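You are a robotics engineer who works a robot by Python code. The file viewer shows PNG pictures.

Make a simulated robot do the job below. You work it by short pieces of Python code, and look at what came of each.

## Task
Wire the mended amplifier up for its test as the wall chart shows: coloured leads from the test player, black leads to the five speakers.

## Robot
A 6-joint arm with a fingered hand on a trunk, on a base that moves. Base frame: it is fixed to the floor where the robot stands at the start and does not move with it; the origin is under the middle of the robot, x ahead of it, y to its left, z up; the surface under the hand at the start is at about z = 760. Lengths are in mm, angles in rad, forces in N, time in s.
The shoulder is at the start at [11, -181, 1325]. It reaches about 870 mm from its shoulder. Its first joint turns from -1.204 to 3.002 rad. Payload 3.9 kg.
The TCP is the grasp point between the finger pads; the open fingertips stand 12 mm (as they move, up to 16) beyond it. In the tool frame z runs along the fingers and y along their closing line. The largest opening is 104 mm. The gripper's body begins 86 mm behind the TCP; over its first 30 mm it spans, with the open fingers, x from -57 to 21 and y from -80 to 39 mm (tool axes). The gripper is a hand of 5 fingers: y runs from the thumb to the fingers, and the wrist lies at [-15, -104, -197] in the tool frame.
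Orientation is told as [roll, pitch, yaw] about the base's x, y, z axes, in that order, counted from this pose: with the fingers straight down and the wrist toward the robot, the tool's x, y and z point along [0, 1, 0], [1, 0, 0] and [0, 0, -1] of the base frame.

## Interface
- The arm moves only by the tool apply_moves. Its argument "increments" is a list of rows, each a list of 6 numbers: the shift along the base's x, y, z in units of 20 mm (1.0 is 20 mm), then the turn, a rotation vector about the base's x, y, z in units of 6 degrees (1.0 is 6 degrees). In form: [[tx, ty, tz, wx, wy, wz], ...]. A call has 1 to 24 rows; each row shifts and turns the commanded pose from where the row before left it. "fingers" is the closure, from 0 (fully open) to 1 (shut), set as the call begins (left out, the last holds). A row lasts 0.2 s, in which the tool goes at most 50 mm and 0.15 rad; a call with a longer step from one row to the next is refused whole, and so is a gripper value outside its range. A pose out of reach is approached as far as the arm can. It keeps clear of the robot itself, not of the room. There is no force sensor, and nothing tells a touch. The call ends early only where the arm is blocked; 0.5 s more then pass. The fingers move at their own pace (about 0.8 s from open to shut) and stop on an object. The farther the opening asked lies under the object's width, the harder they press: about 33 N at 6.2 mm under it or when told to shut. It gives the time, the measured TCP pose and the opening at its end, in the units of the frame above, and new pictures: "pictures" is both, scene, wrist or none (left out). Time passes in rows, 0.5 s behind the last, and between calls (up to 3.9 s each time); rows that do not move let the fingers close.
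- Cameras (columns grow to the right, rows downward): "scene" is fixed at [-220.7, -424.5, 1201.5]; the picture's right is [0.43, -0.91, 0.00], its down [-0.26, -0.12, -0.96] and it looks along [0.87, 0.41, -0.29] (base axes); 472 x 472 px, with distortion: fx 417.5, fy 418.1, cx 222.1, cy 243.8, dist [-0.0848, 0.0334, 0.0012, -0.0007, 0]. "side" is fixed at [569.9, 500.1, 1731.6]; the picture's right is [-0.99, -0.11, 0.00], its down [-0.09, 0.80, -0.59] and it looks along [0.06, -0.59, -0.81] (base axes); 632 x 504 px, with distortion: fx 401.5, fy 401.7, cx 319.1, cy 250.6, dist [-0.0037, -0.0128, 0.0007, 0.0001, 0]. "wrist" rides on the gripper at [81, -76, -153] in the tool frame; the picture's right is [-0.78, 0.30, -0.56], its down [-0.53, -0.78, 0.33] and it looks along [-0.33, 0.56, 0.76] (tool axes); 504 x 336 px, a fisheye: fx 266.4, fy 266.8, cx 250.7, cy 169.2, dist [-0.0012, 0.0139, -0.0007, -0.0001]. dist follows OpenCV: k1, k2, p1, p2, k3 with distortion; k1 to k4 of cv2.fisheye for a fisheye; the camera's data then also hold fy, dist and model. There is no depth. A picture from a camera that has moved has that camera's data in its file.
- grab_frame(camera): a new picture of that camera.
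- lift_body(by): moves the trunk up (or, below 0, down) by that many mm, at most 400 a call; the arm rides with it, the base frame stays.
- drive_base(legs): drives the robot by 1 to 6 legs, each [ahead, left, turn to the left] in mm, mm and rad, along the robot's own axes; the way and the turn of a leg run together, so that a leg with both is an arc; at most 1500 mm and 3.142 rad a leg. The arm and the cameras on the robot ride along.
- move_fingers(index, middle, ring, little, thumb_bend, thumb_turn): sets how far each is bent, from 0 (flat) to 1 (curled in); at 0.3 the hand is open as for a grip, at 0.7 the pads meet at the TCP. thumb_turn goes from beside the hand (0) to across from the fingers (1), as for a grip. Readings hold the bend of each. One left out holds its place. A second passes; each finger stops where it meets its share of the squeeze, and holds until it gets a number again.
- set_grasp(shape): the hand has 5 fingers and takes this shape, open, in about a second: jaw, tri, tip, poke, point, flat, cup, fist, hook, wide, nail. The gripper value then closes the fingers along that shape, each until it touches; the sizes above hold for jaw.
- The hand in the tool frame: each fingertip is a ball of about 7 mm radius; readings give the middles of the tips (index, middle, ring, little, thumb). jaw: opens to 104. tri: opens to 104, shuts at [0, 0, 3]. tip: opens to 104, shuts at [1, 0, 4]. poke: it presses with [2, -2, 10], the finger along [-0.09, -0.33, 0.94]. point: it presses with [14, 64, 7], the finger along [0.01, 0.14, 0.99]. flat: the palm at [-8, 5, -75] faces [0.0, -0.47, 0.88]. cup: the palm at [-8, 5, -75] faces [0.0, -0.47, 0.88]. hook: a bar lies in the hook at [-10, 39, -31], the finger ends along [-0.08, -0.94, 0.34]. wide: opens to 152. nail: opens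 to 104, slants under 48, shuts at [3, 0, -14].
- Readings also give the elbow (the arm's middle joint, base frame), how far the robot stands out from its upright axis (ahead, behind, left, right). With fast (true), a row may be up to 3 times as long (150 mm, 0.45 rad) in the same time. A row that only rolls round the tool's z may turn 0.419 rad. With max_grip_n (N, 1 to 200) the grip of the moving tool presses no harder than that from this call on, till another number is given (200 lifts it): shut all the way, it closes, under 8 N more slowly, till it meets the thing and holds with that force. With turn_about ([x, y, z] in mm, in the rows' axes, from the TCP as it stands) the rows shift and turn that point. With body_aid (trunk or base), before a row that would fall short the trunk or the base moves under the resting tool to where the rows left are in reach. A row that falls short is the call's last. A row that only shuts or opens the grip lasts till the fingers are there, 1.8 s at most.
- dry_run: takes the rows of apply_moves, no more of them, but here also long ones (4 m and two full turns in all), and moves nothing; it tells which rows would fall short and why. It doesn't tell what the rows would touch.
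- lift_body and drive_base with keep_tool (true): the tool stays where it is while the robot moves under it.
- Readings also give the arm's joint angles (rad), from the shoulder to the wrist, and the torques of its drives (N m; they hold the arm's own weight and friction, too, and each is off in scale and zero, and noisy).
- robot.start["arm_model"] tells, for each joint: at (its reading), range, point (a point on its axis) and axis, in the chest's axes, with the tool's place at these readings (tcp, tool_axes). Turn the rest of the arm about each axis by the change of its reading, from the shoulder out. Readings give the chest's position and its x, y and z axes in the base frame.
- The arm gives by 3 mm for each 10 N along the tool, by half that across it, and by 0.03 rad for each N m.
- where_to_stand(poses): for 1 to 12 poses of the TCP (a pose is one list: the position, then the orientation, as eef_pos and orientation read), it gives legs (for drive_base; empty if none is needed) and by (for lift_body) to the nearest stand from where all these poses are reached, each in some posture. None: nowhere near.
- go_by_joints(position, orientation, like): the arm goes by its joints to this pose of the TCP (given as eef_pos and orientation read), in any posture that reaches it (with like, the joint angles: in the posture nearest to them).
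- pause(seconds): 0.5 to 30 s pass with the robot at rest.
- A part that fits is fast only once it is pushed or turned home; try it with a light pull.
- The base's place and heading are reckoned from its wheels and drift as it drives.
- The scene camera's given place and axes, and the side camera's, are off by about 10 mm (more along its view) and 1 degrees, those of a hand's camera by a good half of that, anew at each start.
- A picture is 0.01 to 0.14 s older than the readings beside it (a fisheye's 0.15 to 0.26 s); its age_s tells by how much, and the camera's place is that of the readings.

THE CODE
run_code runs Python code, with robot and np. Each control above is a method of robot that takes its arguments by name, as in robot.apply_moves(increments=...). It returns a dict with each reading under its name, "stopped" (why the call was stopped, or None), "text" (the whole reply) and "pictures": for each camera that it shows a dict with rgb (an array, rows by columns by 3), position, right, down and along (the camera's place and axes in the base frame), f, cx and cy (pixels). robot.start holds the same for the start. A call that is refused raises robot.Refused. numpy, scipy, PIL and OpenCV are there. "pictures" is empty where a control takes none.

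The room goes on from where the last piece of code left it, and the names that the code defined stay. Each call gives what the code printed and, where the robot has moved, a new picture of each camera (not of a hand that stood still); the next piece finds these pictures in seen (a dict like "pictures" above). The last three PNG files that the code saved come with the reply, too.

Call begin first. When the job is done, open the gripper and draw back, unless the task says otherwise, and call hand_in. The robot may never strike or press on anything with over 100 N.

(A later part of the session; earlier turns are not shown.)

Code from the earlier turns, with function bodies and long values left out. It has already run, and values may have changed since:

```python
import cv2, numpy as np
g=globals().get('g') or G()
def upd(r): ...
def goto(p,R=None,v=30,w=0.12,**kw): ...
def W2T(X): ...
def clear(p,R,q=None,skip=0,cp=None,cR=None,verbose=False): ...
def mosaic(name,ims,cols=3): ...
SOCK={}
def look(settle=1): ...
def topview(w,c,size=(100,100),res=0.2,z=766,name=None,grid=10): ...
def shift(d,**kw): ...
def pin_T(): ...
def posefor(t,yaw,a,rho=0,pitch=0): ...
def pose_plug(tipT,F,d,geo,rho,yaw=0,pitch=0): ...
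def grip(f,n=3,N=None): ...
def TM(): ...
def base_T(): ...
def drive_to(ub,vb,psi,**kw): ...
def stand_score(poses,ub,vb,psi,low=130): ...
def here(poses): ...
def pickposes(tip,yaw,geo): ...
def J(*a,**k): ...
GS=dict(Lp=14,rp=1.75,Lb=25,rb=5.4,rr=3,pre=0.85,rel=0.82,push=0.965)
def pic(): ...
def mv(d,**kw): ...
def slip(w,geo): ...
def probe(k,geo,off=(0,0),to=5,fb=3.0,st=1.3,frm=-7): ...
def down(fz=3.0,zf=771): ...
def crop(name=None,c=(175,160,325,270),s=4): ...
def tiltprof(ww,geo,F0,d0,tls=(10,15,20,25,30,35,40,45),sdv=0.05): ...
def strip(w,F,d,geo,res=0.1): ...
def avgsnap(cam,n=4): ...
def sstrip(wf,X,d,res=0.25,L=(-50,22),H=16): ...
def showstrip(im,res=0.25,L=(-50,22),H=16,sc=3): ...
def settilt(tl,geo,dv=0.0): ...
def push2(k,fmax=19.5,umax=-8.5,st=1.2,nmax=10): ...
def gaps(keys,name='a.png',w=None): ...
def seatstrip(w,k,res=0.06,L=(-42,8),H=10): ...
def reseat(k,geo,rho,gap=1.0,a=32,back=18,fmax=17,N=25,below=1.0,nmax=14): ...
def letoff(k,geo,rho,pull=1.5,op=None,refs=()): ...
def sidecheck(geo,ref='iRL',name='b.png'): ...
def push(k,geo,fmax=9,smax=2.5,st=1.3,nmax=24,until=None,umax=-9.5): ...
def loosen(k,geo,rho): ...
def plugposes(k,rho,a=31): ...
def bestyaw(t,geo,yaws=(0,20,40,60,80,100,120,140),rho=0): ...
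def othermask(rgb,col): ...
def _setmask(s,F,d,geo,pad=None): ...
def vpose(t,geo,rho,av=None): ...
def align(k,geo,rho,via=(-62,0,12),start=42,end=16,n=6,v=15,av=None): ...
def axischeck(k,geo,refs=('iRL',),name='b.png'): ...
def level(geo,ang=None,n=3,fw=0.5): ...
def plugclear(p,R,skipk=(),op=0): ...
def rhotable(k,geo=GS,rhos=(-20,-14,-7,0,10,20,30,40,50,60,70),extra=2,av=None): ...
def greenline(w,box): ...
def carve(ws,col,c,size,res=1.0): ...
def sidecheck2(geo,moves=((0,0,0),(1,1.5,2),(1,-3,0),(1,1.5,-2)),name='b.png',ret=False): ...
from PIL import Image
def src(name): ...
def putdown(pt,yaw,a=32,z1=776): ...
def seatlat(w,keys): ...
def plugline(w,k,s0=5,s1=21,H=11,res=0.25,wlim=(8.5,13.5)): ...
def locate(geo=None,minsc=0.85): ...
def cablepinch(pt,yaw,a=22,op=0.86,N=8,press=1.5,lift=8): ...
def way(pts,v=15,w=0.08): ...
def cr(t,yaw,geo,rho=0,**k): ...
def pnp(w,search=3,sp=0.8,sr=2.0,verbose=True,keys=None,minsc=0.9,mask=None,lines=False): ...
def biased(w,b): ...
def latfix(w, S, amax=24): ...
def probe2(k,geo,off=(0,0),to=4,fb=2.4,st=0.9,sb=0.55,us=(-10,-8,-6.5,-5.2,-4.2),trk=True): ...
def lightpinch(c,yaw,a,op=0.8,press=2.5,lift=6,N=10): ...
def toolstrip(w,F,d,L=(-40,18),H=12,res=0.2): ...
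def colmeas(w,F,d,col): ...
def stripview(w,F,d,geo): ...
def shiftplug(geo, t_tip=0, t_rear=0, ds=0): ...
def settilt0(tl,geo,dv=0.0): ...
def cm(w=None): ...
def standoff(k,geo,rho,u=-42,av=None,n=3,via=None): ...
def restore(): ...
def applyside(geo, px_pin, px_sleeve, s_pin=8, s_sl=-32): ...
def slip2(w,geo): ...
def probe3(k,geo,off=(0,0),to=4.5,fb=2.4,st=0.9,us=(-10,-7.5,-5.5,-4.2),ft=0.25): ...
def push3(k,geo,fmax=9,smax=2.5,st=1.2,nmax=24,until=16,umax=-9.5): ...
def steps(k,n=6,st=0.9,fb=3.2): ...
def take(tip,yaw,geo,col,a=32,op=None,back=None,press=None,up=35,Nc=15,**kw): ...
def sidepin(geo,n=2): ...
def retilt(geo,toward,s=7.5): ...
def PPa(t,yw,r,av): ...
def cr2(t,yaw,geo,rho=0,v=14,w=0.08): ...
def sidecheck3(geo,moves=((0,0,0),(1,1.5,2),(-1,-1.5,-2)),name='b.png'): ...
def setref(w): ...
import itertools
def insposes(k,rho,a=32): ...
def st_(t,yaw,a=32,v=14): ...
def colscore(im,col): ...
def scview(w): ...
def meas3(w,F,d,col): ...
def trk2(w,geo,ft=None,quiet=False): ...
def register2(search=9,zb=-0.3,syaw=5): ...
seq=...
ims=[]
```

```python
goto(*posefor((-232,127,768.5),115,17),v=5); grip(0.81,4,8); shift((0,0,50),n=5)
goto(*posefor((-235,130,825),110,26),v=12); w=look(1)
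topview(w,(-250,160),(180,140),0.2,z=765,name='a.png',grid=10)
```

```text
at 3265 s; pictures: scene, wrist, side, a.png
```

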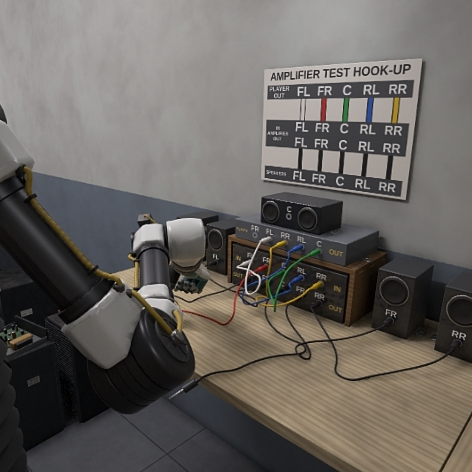

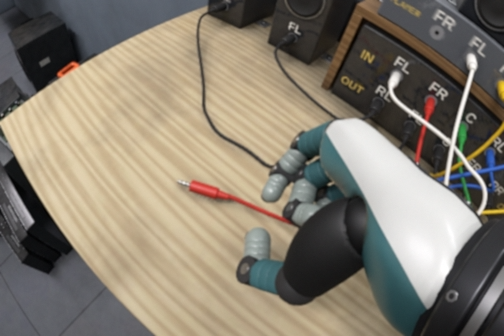

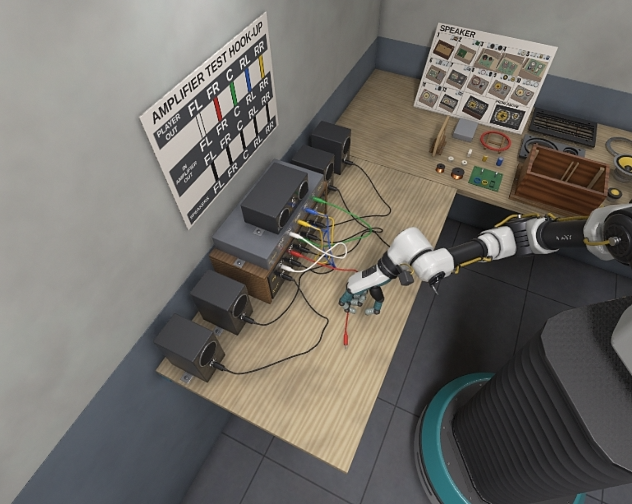

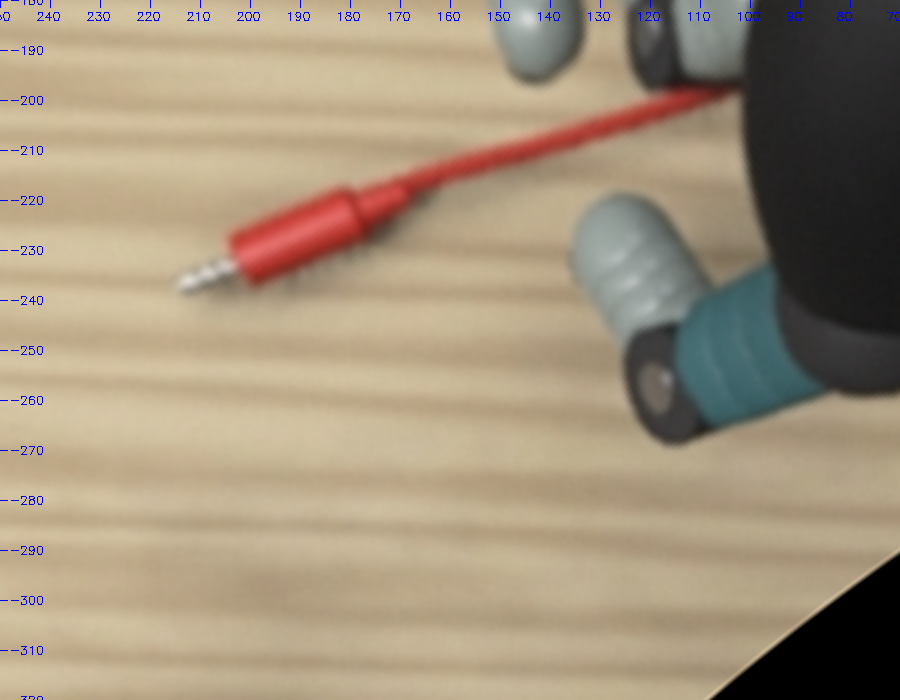

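```python
pb=pickposes((-238,215),113,GS); res=[]
for st in itertools.product((-750,-770,-790),(160,190,220,250),(26,30,34,38)):
    s=[stand_score(pb,*st),stand_score(insposes('pFR',-14,27),*st),stand_score([posefor((-200,170,900),60,28),posefor((-190,120,965),42,28)],*st)]
    res.append((round(min(s),2),np.round(s,2).tolist(),st))
res.sort(reverse=True)
for r_ in res[:8]: print(r_)
```

```text
(0.18, [0.4, 0.18, 0.18], (-790, 250, 30))
(0.16, [0.44, 0.21, 0.16], (-770, 250, 26))
(0.16, [0.43, 0.18, 0.16], (-770, 220, 26))
(0.15, [0.46, 0.15, 0.15], (-790, 220, 30))
(0.15, [0.27, 0.24, 0.15], (-770, 250, 30))
(0.14, [0.4, 0.19, 0.14], (-770, 190, 30))
(0.14, [0.28, 0.2, 0.14], (-790, 220, 34))
(np.float64(0.13), [0.51, 0.13, 0.19], (-790, 250, 26))
at 3265 s; pictures: none, as the robot has not moved
```

```python
J(*posefor((-205,175,880),70,28))
drive_to(-778,240,29,keep_tool=True); print(pin_T().round(0), g.r['stopped'])
J(*posefor((-195,130,960),42,28)); look(2); register2()
```

```text
base [-780.6  224.3   37.8]
[-205.  173.  881.] None
['pFR', 'sC'] d(uvz) [-1.3  1.2 -0.3] rot [-0.2  0.2  0.7] res 0.01
['pFR', 'sC'] d(uvz) [-0.1  0.1 -0.3] rot [-0.4  0.2  0.1] res 0.01
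frame -19.09 [ 713.4 -165.1    0.1] base [-782.2  224.8   37.9]
at 3281 s; pictures: scene, wrist, side
```

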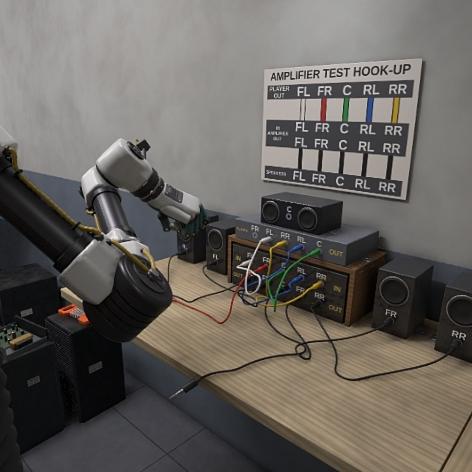

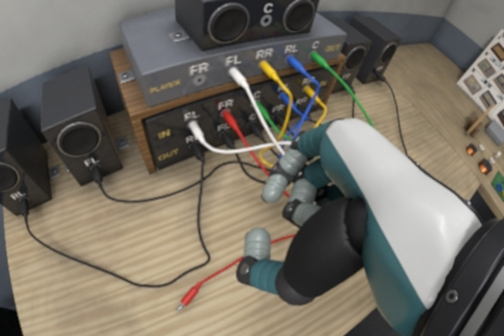

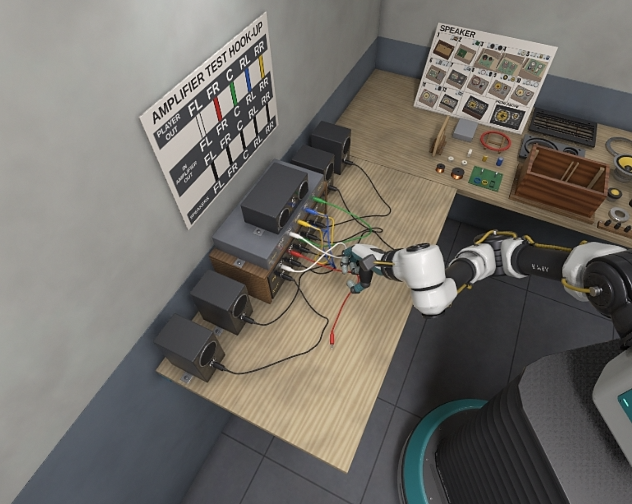

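```python
drive_to(-778,240,29,keep_tool=True); print(pin_T().round(0), g.r['stopped']); look(2); register2()
print(here([posefor((-215,185,870),70,28)]))
J(*posefor((-215,185,870),70,28)); w=look(1)
topview(w,(-210,190),(200,160),0.22,z=765,name='a.png',grid=10)
```

```text
base [-784.   231.7   38.1]
[-196.  132.  960.] None
['pFR', 'sC'] d(uvz) [-0.7  0.4 -0.4] rot [-0.   0.3  0.7] res 0.01
['pFR', 'sC'] d(uvz) [-0.1 -0.1 -0.3] rot [-0.1  0.1  0. ] res 0.0
frame -19.13 [ 713.9 -165.7    0.1] base [-784.9  231.4   38.1]
[0.24]
at 3286 s; pictures: scene, wrist, side, a.png
```

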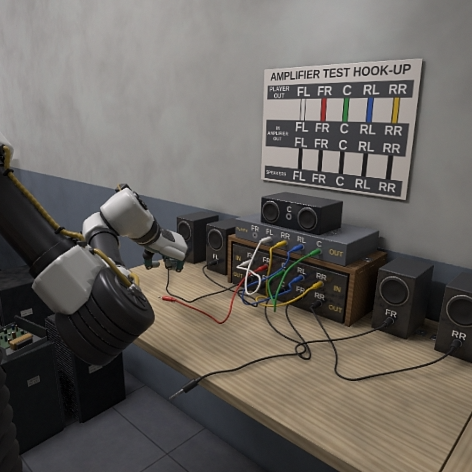

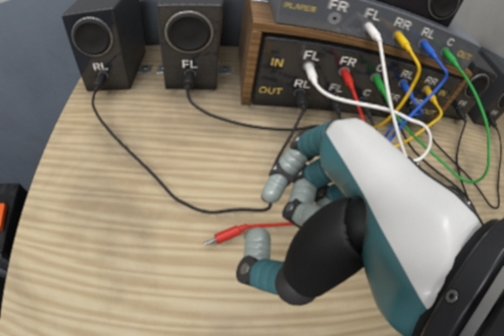

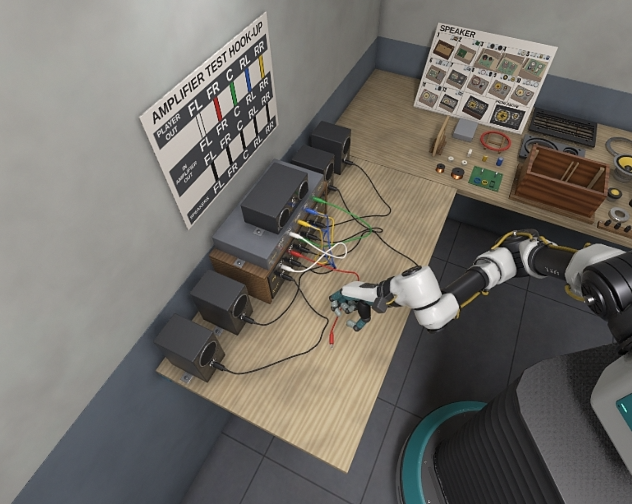

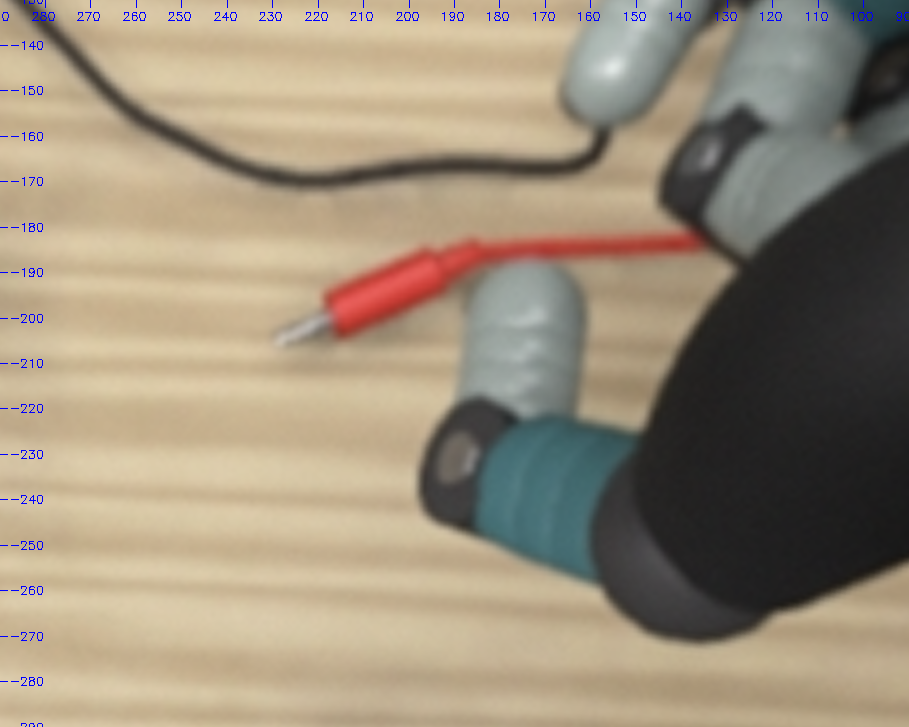

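```python
print(here(pickposes((-206,229),115,GS)), W2T(np.array(g.r['elbow'])).round(0), clear(g.p,g.R,g.q,skip=17))
r=upd(robot.drive_base(legs=[[0,0,float(np.radians(-7))]],keep_tool=True)); print(r['text'][:700]); print(np.round(base_T(),1),pin_T().round(0))
w=look(1); topview(w,(-210,190),(200,160),0.22,z=765,name='a.png',grid=10)
```

```text
[np.float64(0.06), np.float64(0.46)] [-543. -106.  955.] (158.5, 'table', 17)
time: 3287.4
eef_pos: [574.7, 85.0, 853.8]
orientation: [0.486, 0.0, -0.687]
opening: 20.3
shape: nail
bend: [0.72, 0.93, 0.95, 0.96, 0.5, 1.0]
fingertips: [[2.3, 18.3, -14.3], [-8.8, -2.9, -46.8], [-24.6, -6.8, -54.9], [-35.4, -9.4, -62.2], [3.0, -17.4, -15.0]]
joint angles: [0.017, 0.37, 0.0, 2.164, 0.021, -1.386, 1.225]
joint torques: [7.94, 5.03, 0.74, 7.52, -1.31, 0.74, 0.12]
elbow: [152.5, 22.6, 884.3]
trunk travel left (down, up): [-298.0, 159.0]
robot x, y, heading: [48.1, 308.7, 0.207]
stands out: [498.0, 318.0, 287.0, 402.0]
chest position: [39.7, 300.8, 1192.9]
chest axes: [[0.976, 0.2067, -0.0686], [-0.207, 0.9783, 0.0027], [0.0677, 0.0115, 0.9976]]
[-784.5  229.9   31. ] [-215.  187.  868.]
at 3289 s; pictures: scene, wrist, side, a.png
```

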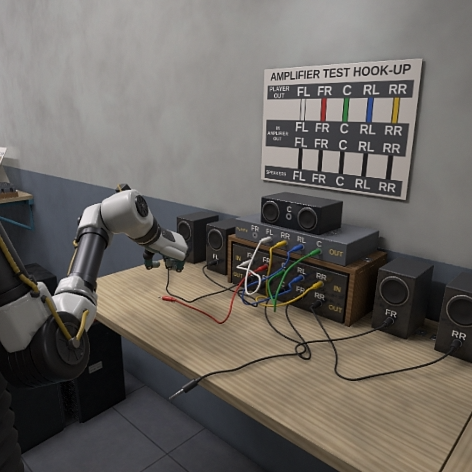

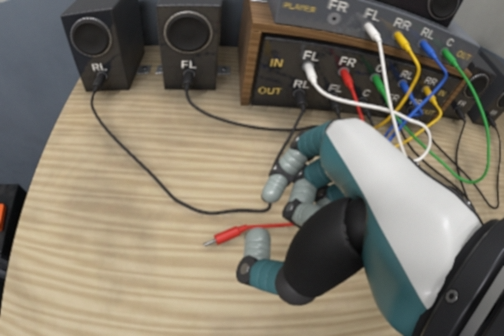

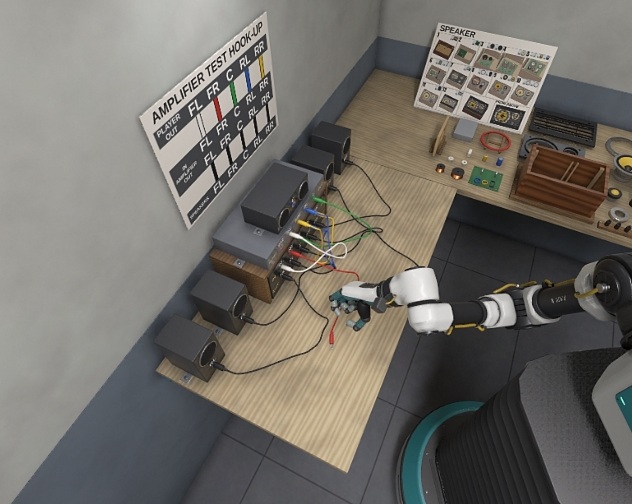

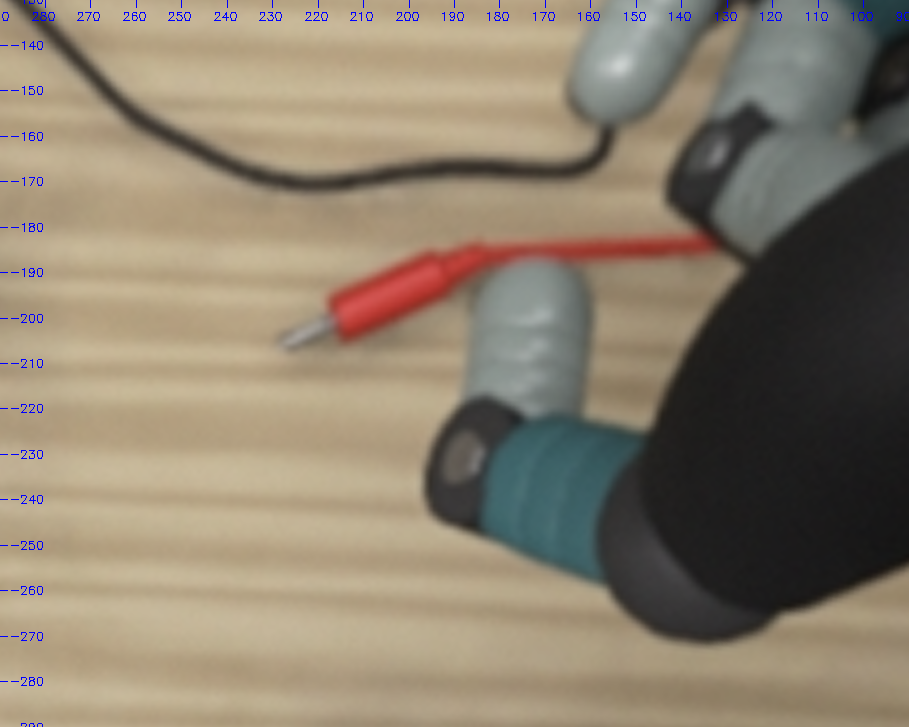

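```python
print(here(pickposes((-206.5,228.5),115,GS)))
ok=take((-206.5,228.5),115,GS,'red',a=24,op=0.82); print(ok)
Image.fromarray(stripview(g.w,g.F,g.d,GS)).save('b.png')
```

```text
[0.56, 0.63]
coarse 0.51 plug tip [-204.8  229.1] yaw 114.5 moved [ 0.2 -0.4] -0.5
plug tip [-205.   228.2] yaw 114.0 moved [-0.2 -0.9] -0.4
tilt 24 tips above table 7.8 rings 0 [-0.   0.4  3.9]
tips [4.1, 11.0, -15.1] [3.1, -9.7, -16.7]
table tip [34.1 -1.7  0.7] F [21.6 -1.2 -4.8] tilt 24.0 side -2.4 rms 1.64 grip at 21.0, axis below 2.8
lift  tip [33.8 -4.   1.5] F [21.4 -2.9 -4.1] tilt 24.3 side -4.3 rms 2.05 tips [  3.   10.2 -13.6] [  2.8 -11.6 -16. ]
opening 7.5 6.4 tip [34.  -4.3  1.8] F [21.6 -3.3 -3.8] tilt 24.3 side -4.4 rms 2.09
True
at 3307 s; pictures: scene, wrist, side, a.png, b.png
```

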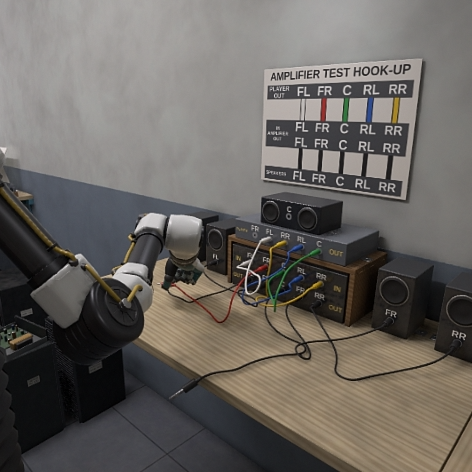

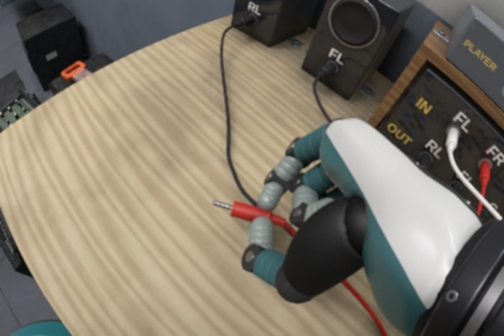

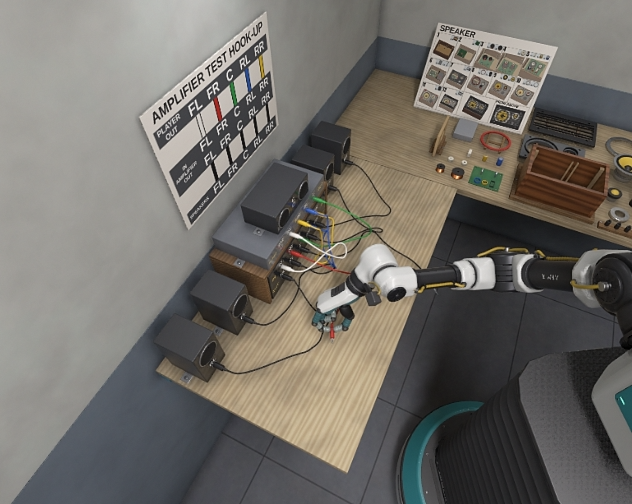

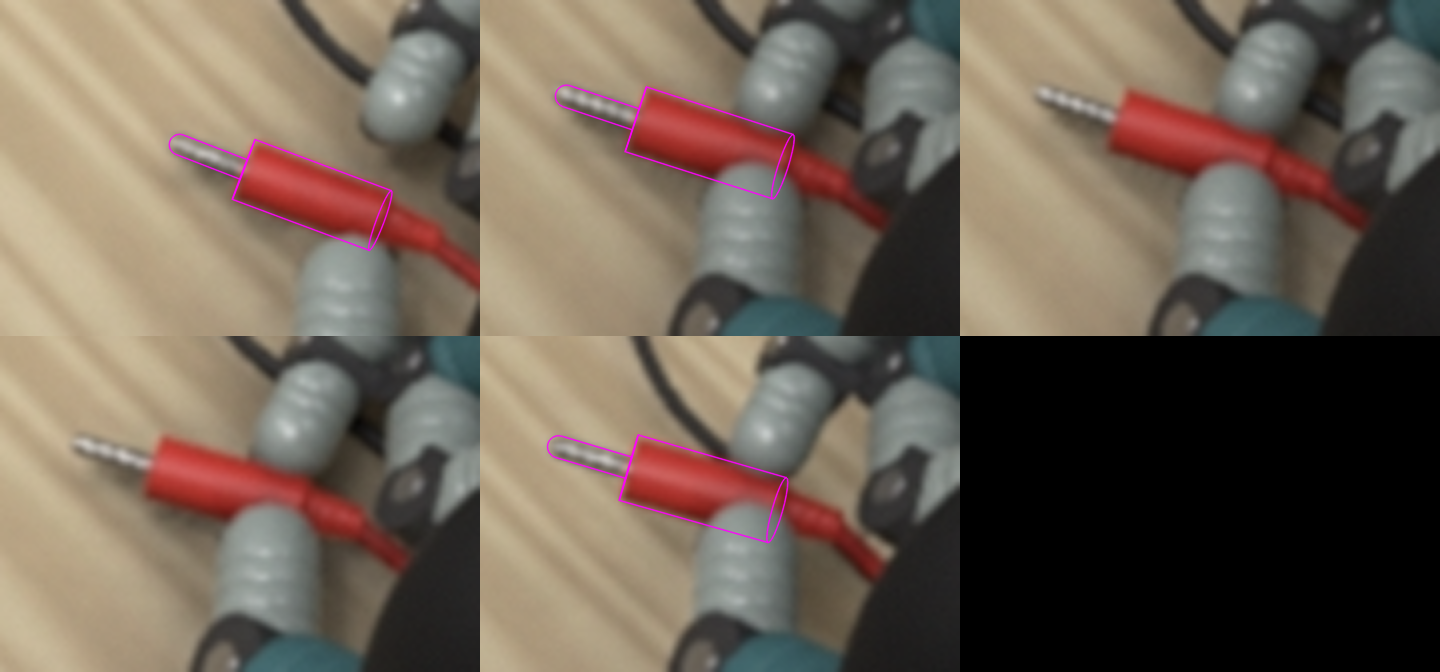

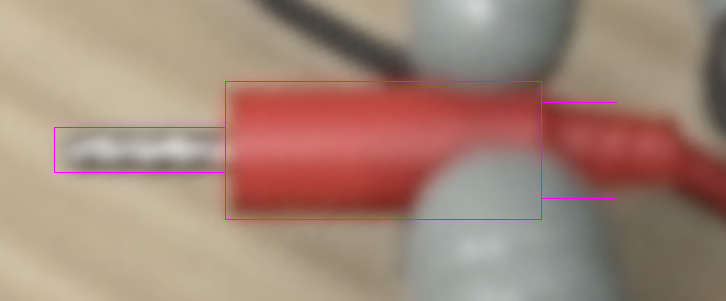

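```python
g.ft=0.75; shiftplug(GS,0,0,-0.4); setref(g.w); g.cims=[]; k='pFR'
cr2((-195,220,850),85,GS)
cr2((-150,200,895),48,GS)
cr2((-110,175,922),20,GS,rho=10)
cr2((-100,165,928),8,GS,rho=40)
mosaic('a.png',g.cims,2)
sidecheck3(GS)
```

```text
ref {'pin': 0.12, 'th': 1.1, 'front': None, 'ax': -0.1}
  trk pinch 0.17 pin -0.08 front None rot -0.5 tip [33.4 -4.2  2.1] F [21.  -3.1 -3.7] tilt 25.2 side -4.5 rms 0.00 open 6.3
  trk pinch 0.31 pin -0.09 front None rot -0.8 tip [33.3 -4.1  2.4] F [21.  -3.  -3.5] tilt 25.8 side -4.6 rms 0.00 open 6.3
  trk pinch 0.03 pin -0.08 front None rot -0.2 tip [33.6 -4.3  1.9] F [21.2 -3.2 -3.8] tilt 24.7 side -4.4 rms 0.00 open 6.3
jgoto: no good posture (array([ 0.51,  0.51,  1.85,  0.42, -2.01,  2.38]), -0.02878116340430445)
Traceback (most recent call last):
  File "code414", line 5, in <module>
    cr2((-100,165,928),8,GS,rho=40)
    ~~~^^^^^^^^^^^^^^^^^^^^^^^^^^^^
RuntimeError: jgoto failed
at 3315 s; pictures: scene, wrist, side
```

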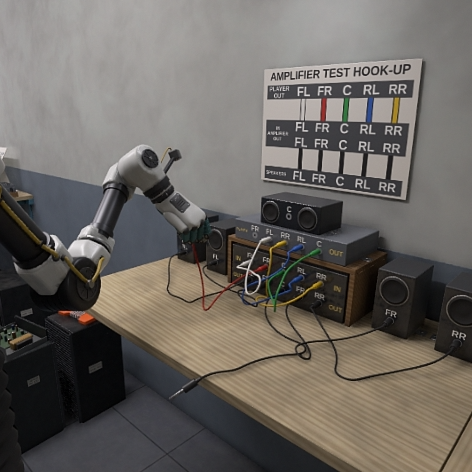

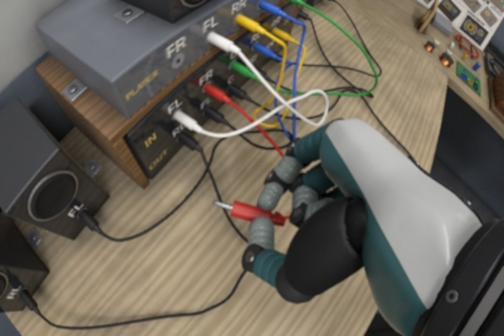

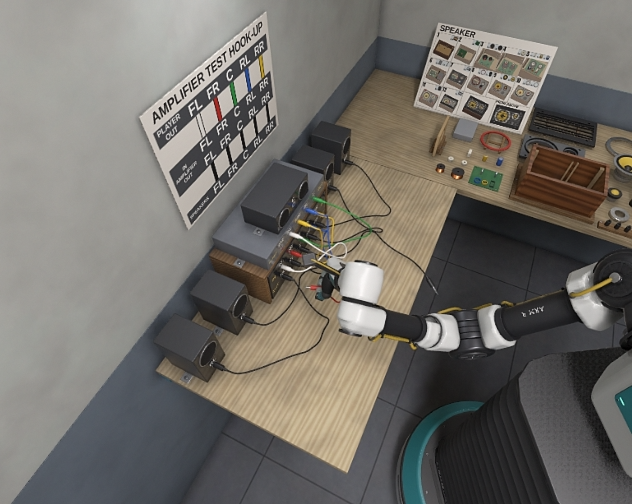

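```python
opts=[((-100,165,928),18,38),((-80,160,920),15,38),((-65,155,915),10,38),((-100,170,900),15,40),((-90,175,905),22,40),((-65,150,920),8,32)]
sc_=[here([pose_plug(np.array(t,float),g.F,g.d,GS,r_,y)])[0] for t,y,r_ in opts]; print(sc_)
for (t,y,r_),s_ in zip(opts,sc_):
    if s_ is not None and s_>0.05: break
print(t,y,r_); g.cims=[]; cr2(t,y,GS,rho=r_); mosaic('a.png',g.cims,1); sidecheck3(GS)
```

```text
[0.01, 0.04, 0.06, 0.07, 0.1, 0.01]
(-65, 155, 915) 10 38
  trk pinch -0.40 pin -0.17 front None rot 0.5 tip [33.8 -4.6  1.2] F [21.3 -3.6 -4.3] tilt 23.5 side -4.2 rms 0.00 open 6.3
t 3319.4 side gain 0.69 rings [1, 1, 1] tip [33.9 -4.7  1.1] F [21.3 -3.7 -4.3] tilt 23.4 side -4.2 rms 0.00 open 6.3 bias [ 1.  -0.7  0.1]
at 3319 s; pictures: scene, wrist, side, a.png, b.png
```

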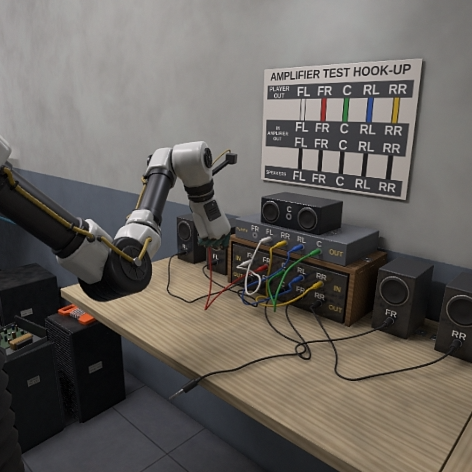

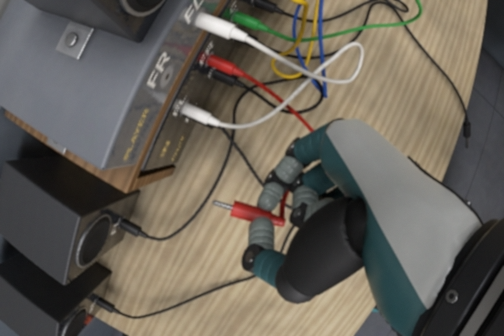

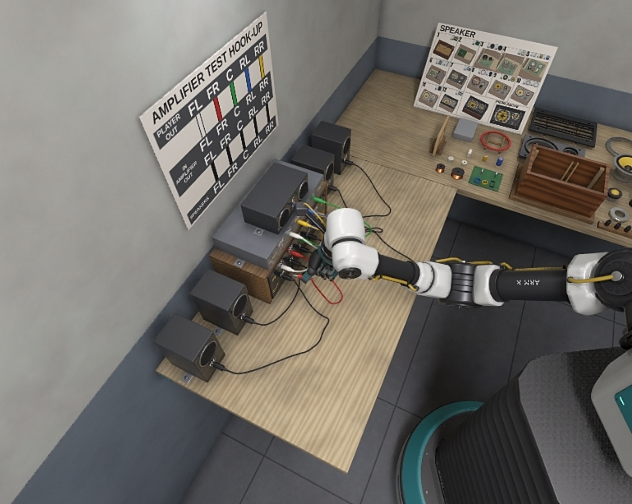

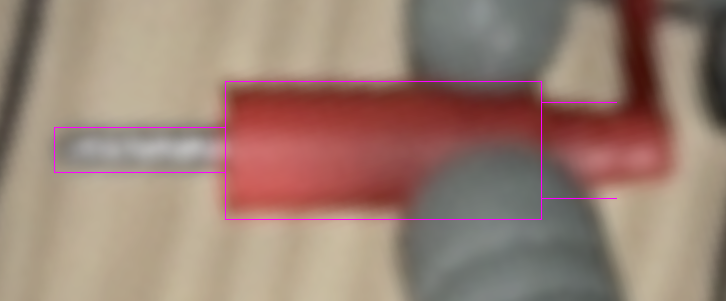

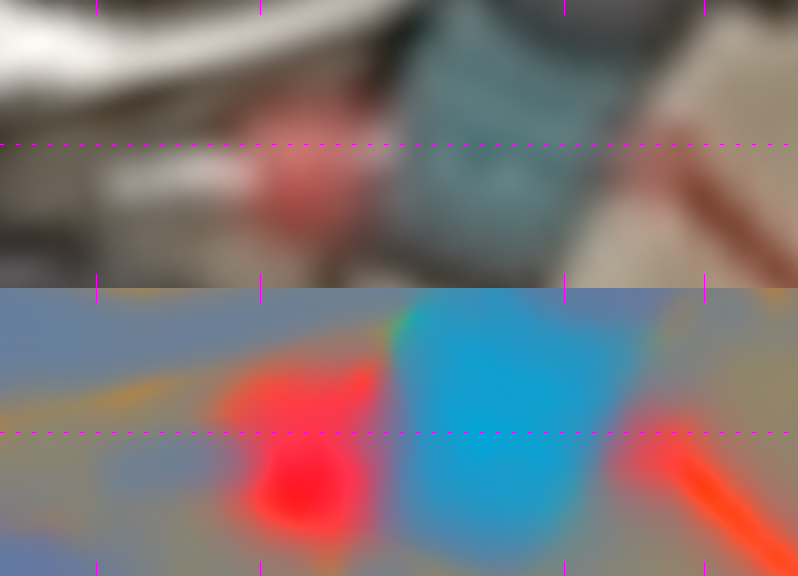

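```python
applyside(GS,-29,-21,8,-33); setref(g.w); g.ft=0.55
opts=[((-58,128,925),12,32),((-55,125,920),14,30),((-52,125,918),16,30)]
sc_=[here([pose_plug(np.array(t,float),g.F,g.d,GS,r_,y)])[0] for t,y,r_ in opts]; print(sc_)
for (t,y,r_),s_ in zip(opts,sc_):
    if s_ is not None and s_>0.03: break
g.cims=[]; cr2(t,y,GS,rho=r_); mosaic('a.png',g.cims,1); sidecheck3(GS); print(latfix(g.sc[-1][0],SOCK[k],amax=40))
rhotable(k,GS,rhos=(-24,-20,-16,-12,-8))
```

```text
tip toward camera -3.6 dv 2.8 tip [32.3 -3.1  4. ] F [19.8 -2.3 -1.7] tilt 24.6 side -3.6 rms 0.00
ref {'pin': 0.13, 'th': 1.13, 'front': None, 'ax': 0.2}
[0.04, 0.07, 0.09]
  trk pinch 0.11 pin 0.03 front None rot -0.2 tip [32.2 -3.1  4.1] F [19.8 -2.2 -1.6] tilt 24.8 side -3.7 rms 0.00 open 6.3
t 3322.6 side gain 0.64 rings [0, 0, 0] tip [32.3 -3.1  4. ] F [19.8 -2.2 -1.7] tilt 24.7 side -3.7 rms 0.00 open 6.3 bias [ 1.  -0.7  0.1]
(array([ 0.  ,  1.15, -0.06]), ['iRL', 'iC', 'pRR', 'iFR'])
pFR -24:0.09/pla25/pFL15 -20:0.12/pla26/pFL13 -16:0.15/pla27/pFL10 -12:0.18/pla28/pFL7 -8:0.20/pla28/pFL5
at 3323 s; pictures: scene, wrist, side, a.png, b.png
```

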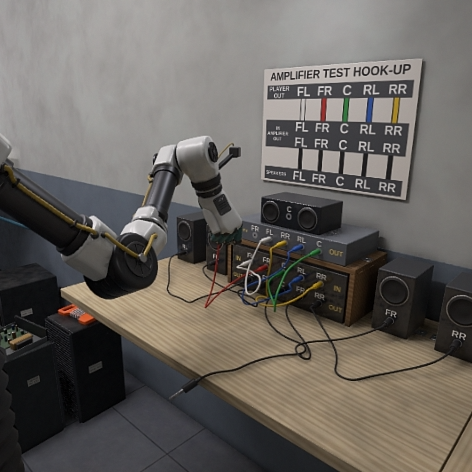

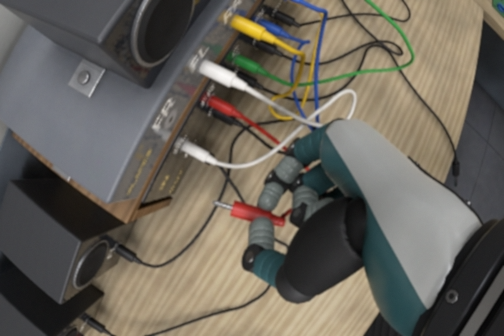

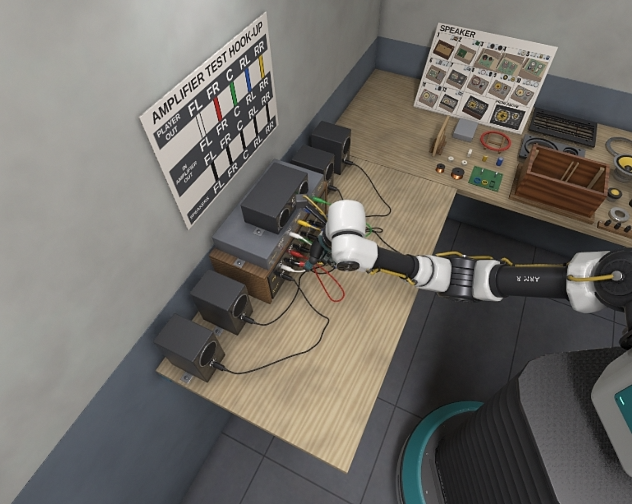

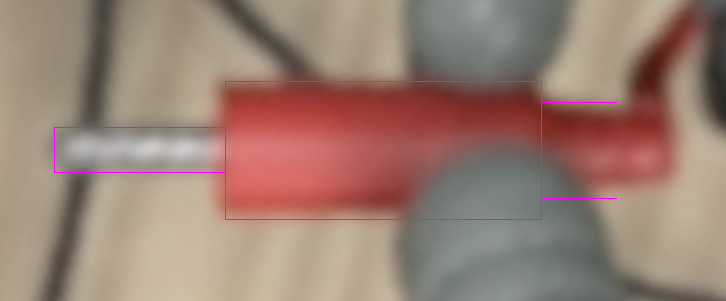

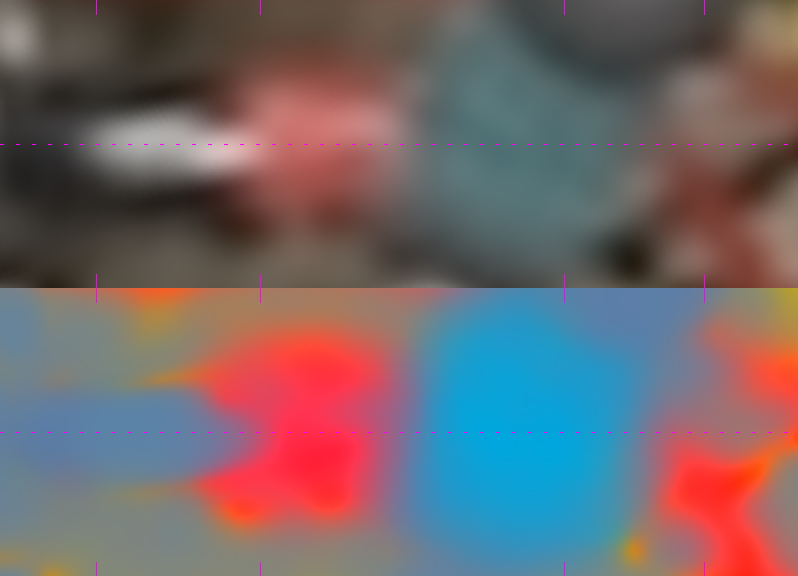

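```python
applyside(GS,6,6,8,-33); shiftplug(GS,0.1,0.3,0.2); setref(g.w); rho=-14; g.bias=np.array([0.5,0,-0.3])
cr2((-66,128,925),4,GS,rho=5)
J(*vpose(SOCK[k]+[-50,22,6],GS,rho),v=12,w=0.07); trk2(look(0),GS)
standoff(k,GS,rho,u=-48,n=3)
```

```text
tip toward camera 0.8 dv -0.8 tip [32.6 -3.4  3.4] F [20.2 -2.5 -2.3] tilt 24.7 side -3.7 rms 0.00
ref {'pin': 0.0, 'th': 0.86, 'front': 0.06, 'ax': 0.0}
  trk pinch 0.38 pin 0.40 front 0.03 rot -0.4 tip [32.9 -3.1  3.8] F [20.5 -2.1 -2. ] tilt 25.2 side -4.2 rms 0.00 open 6.4
  trk pinch 0.38 pin 0.68 front 0.5 rot 0.5 tip [33.6 -2.8  3.3] F [21.1 -1.9 -2.3] tilt 24.0 side -3.7 rms 0.00 open 6.4
  trk pinch 0.50 pin 0.66 front 0.23 rot -0.1 tip [33.  -2.8  3.6] F [20.6 -1.9 -2.2] tilt 24.9 side -4.0 rms 0.00 open 6.4
  rings 2 bias [0.7 0.  0.8] rel [-47.7  -0.5  -1.5] lat (array([-0.  ,  0.37, -0.3 ]), ['iC', 'pRL', 'pRR', 'iFR'])
  trk pinch 0.54 pin 0.66 front 0.27 rot -0.2 tip [32.9 -2.8  3.6] F [20.5 -1.8 -2.2] tilt 24.9 side -4.1 rms 0.00 open 6.4
  rings 1 bias [ 1.4  0.4 -0.2] rel [-46.1  -0.1  -1.5] lat (array([-0.  ,  0.28, -0.23]), ['iC', 'pRL', 'pRR', 'iFR'])
  trk pinch 0.53 pin 0.66 front 0.21 rot -0.2 tip [32.9 -2.8  3.6] F [20.5 -1.9 -2.1] tilt 25.0 side -4.1 rms 0.00 open 6.4
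  rings 1 bias [-0.4 -0.1 -0.3] rel [-43.9  -0.1  -2.2] lat (array([ 0.  ,  0.06, -0.05]), ['iC', 'pRL', 'pRR', 'iFR'])
bias [ 0.3   0.05 -0.15]
at 3330 s; pictures: scene, wrist, side, a.png
```

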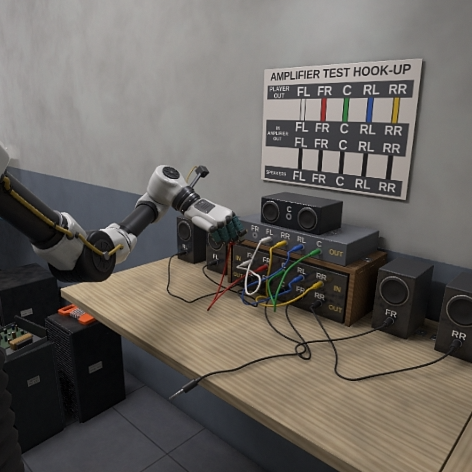

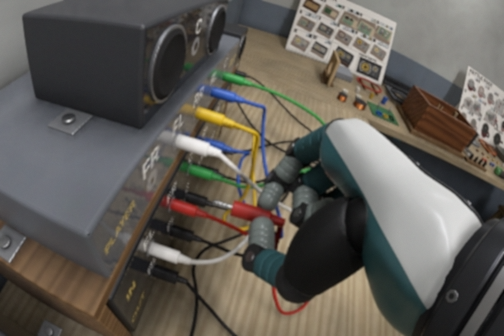

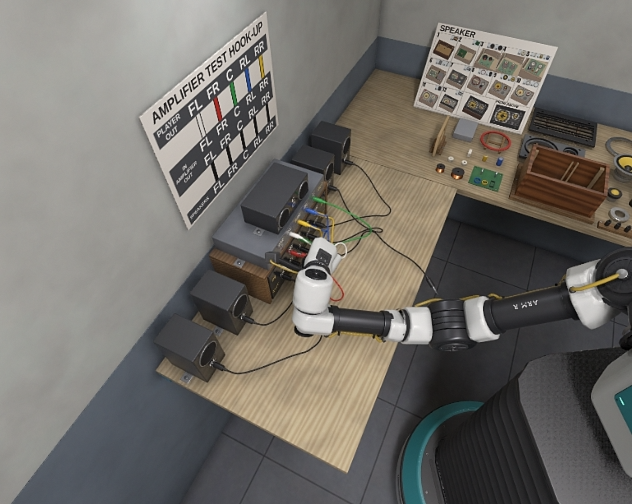

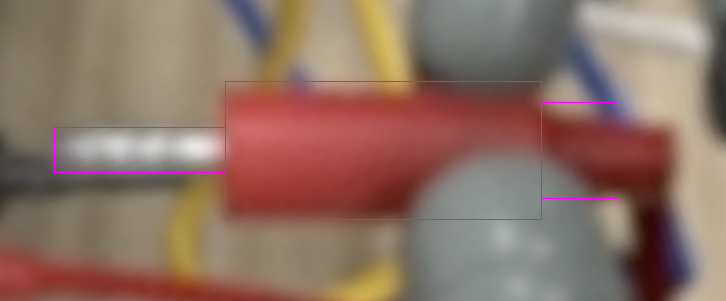

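```python
mv((28,0,1.8),n=5); res=probe3(k,GS,to=5.5,ft=0.55,fb=2.2)
w=biased(look(0),g.bias); mosaic('a.png',[seatstrip(w,x) for x in (k,'pFL')],1)
```

```text
[4 t-0.8 [-15.7  -0.8  -1.4]] [4 t-0.2 [-9.9  0.7  1.2]] [4 t-0.8 [-7.6  1.6  0.3]] [4 t-0.3 [-5.5 -0.2  0.5]] [4 t-0.2 [-4.6  0.6 -0.2]] est [-4.3  0.2 -0. ] tip [33.1 -2.5  3.7] F [20.7 -1.5 -2. ] tilt 25.0 side -4.1 rms 0.00
-2.6:-0.3|0.0,0.0 -1.7:-0.5|-0.1,0.0 -0.8:0.6|0.1,-0.0 0.1:2.8|0.9,-0.7 blocked open 6.4 mean vz [-0.6 -0.8]
at 3339 s; pictures: scene, wrist, side, b.png, a.png
```

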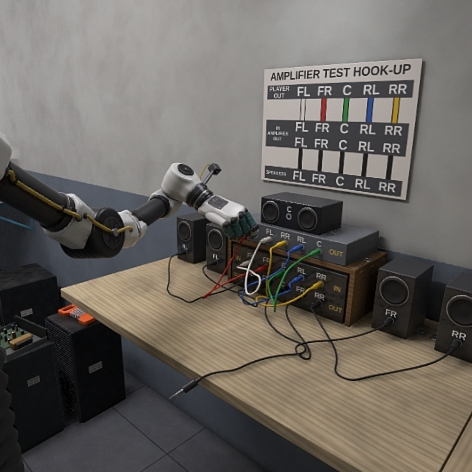

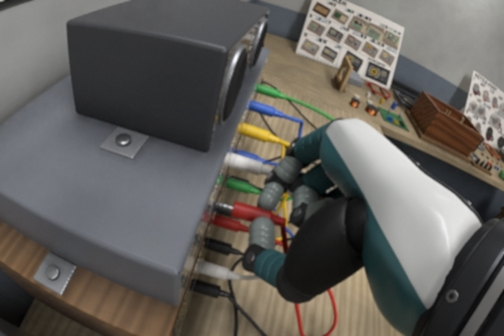

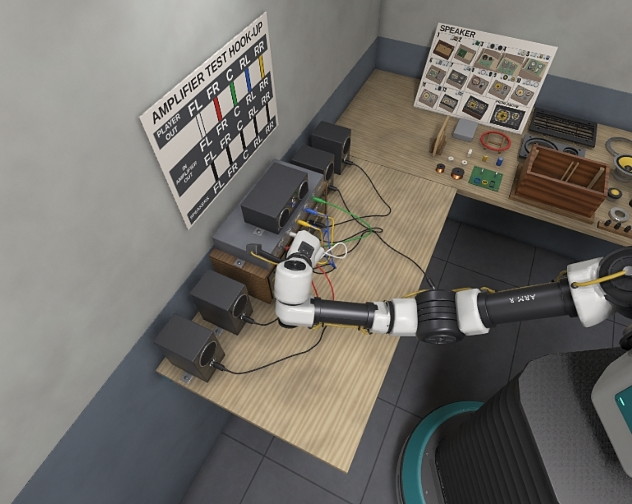

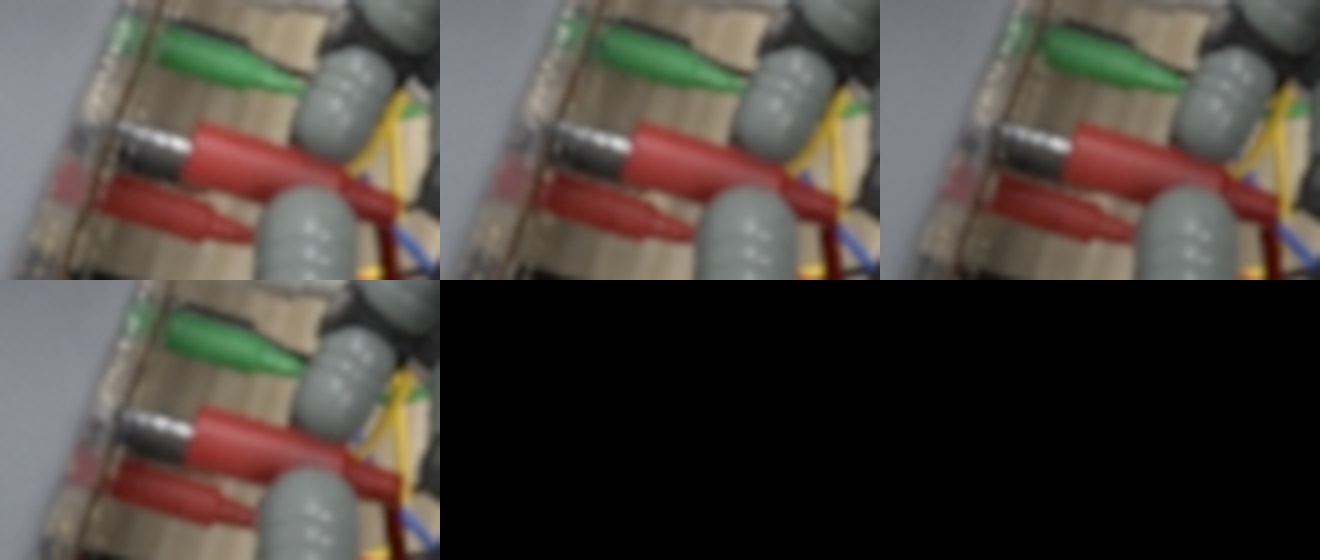

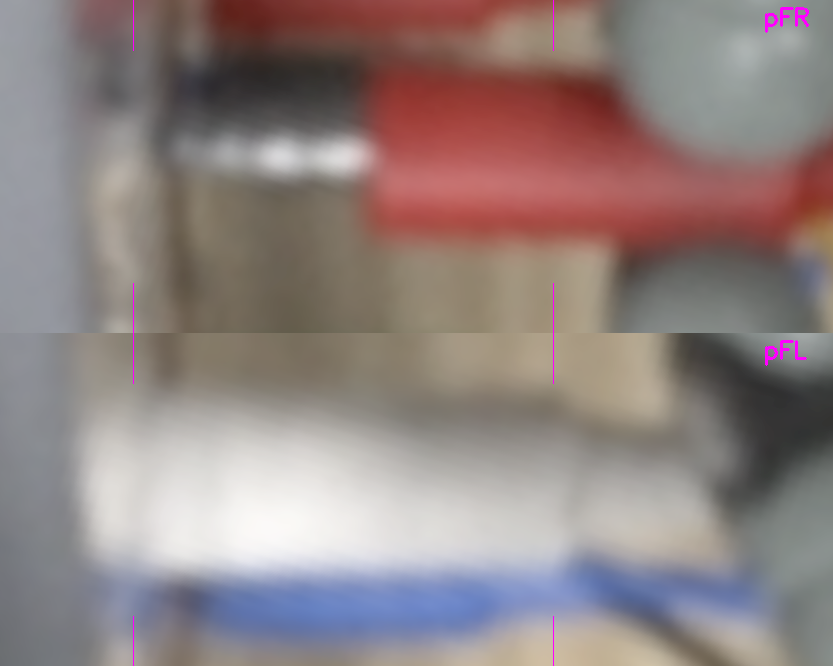

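```python
mv((-5,0,0),n=2); res=probe3(k,GS,off=(0.7,1.0),to=5.5,ft=0.55,fb=2.2,us=(-5,-4.2))
w=biased(look(0),g.bias); mosaic('a.png',[seatstrip(w,x) for x in (k,'pFL')],1)
```

```text
[4 t-1.9 [-4.8 -0.1 -1.8]] [4 t-1.9 [-4.2  0.6  0.8]] [4 t-1.6 [-4.   0.5  1.9]] est [-4.1  0.7  1.5] tip [32.3 -2.8  4.5] F [20.1 -1.6 -1.6] tilt 26.7 side -4.8 rms 0.00
-2.4:0.3|0.0,0.0 -1.5:-0.3|0.0,0.0 -0.6:-0.5|0.0,0.0 0.3:0.5|0.0,0.0 1.2:-0.2|0.2,-0.1 2.1:1.1|0.0,-0.2 3.0:0.7|0.0,-0.5 3.9:2.1|0.6,-0.3 4.8:3.9|0.8,-0.5 in open 5.4 mean vz [0.8 1.2]
at 3349 s; pictures: scene, wrist, side, b.png, a.png
```

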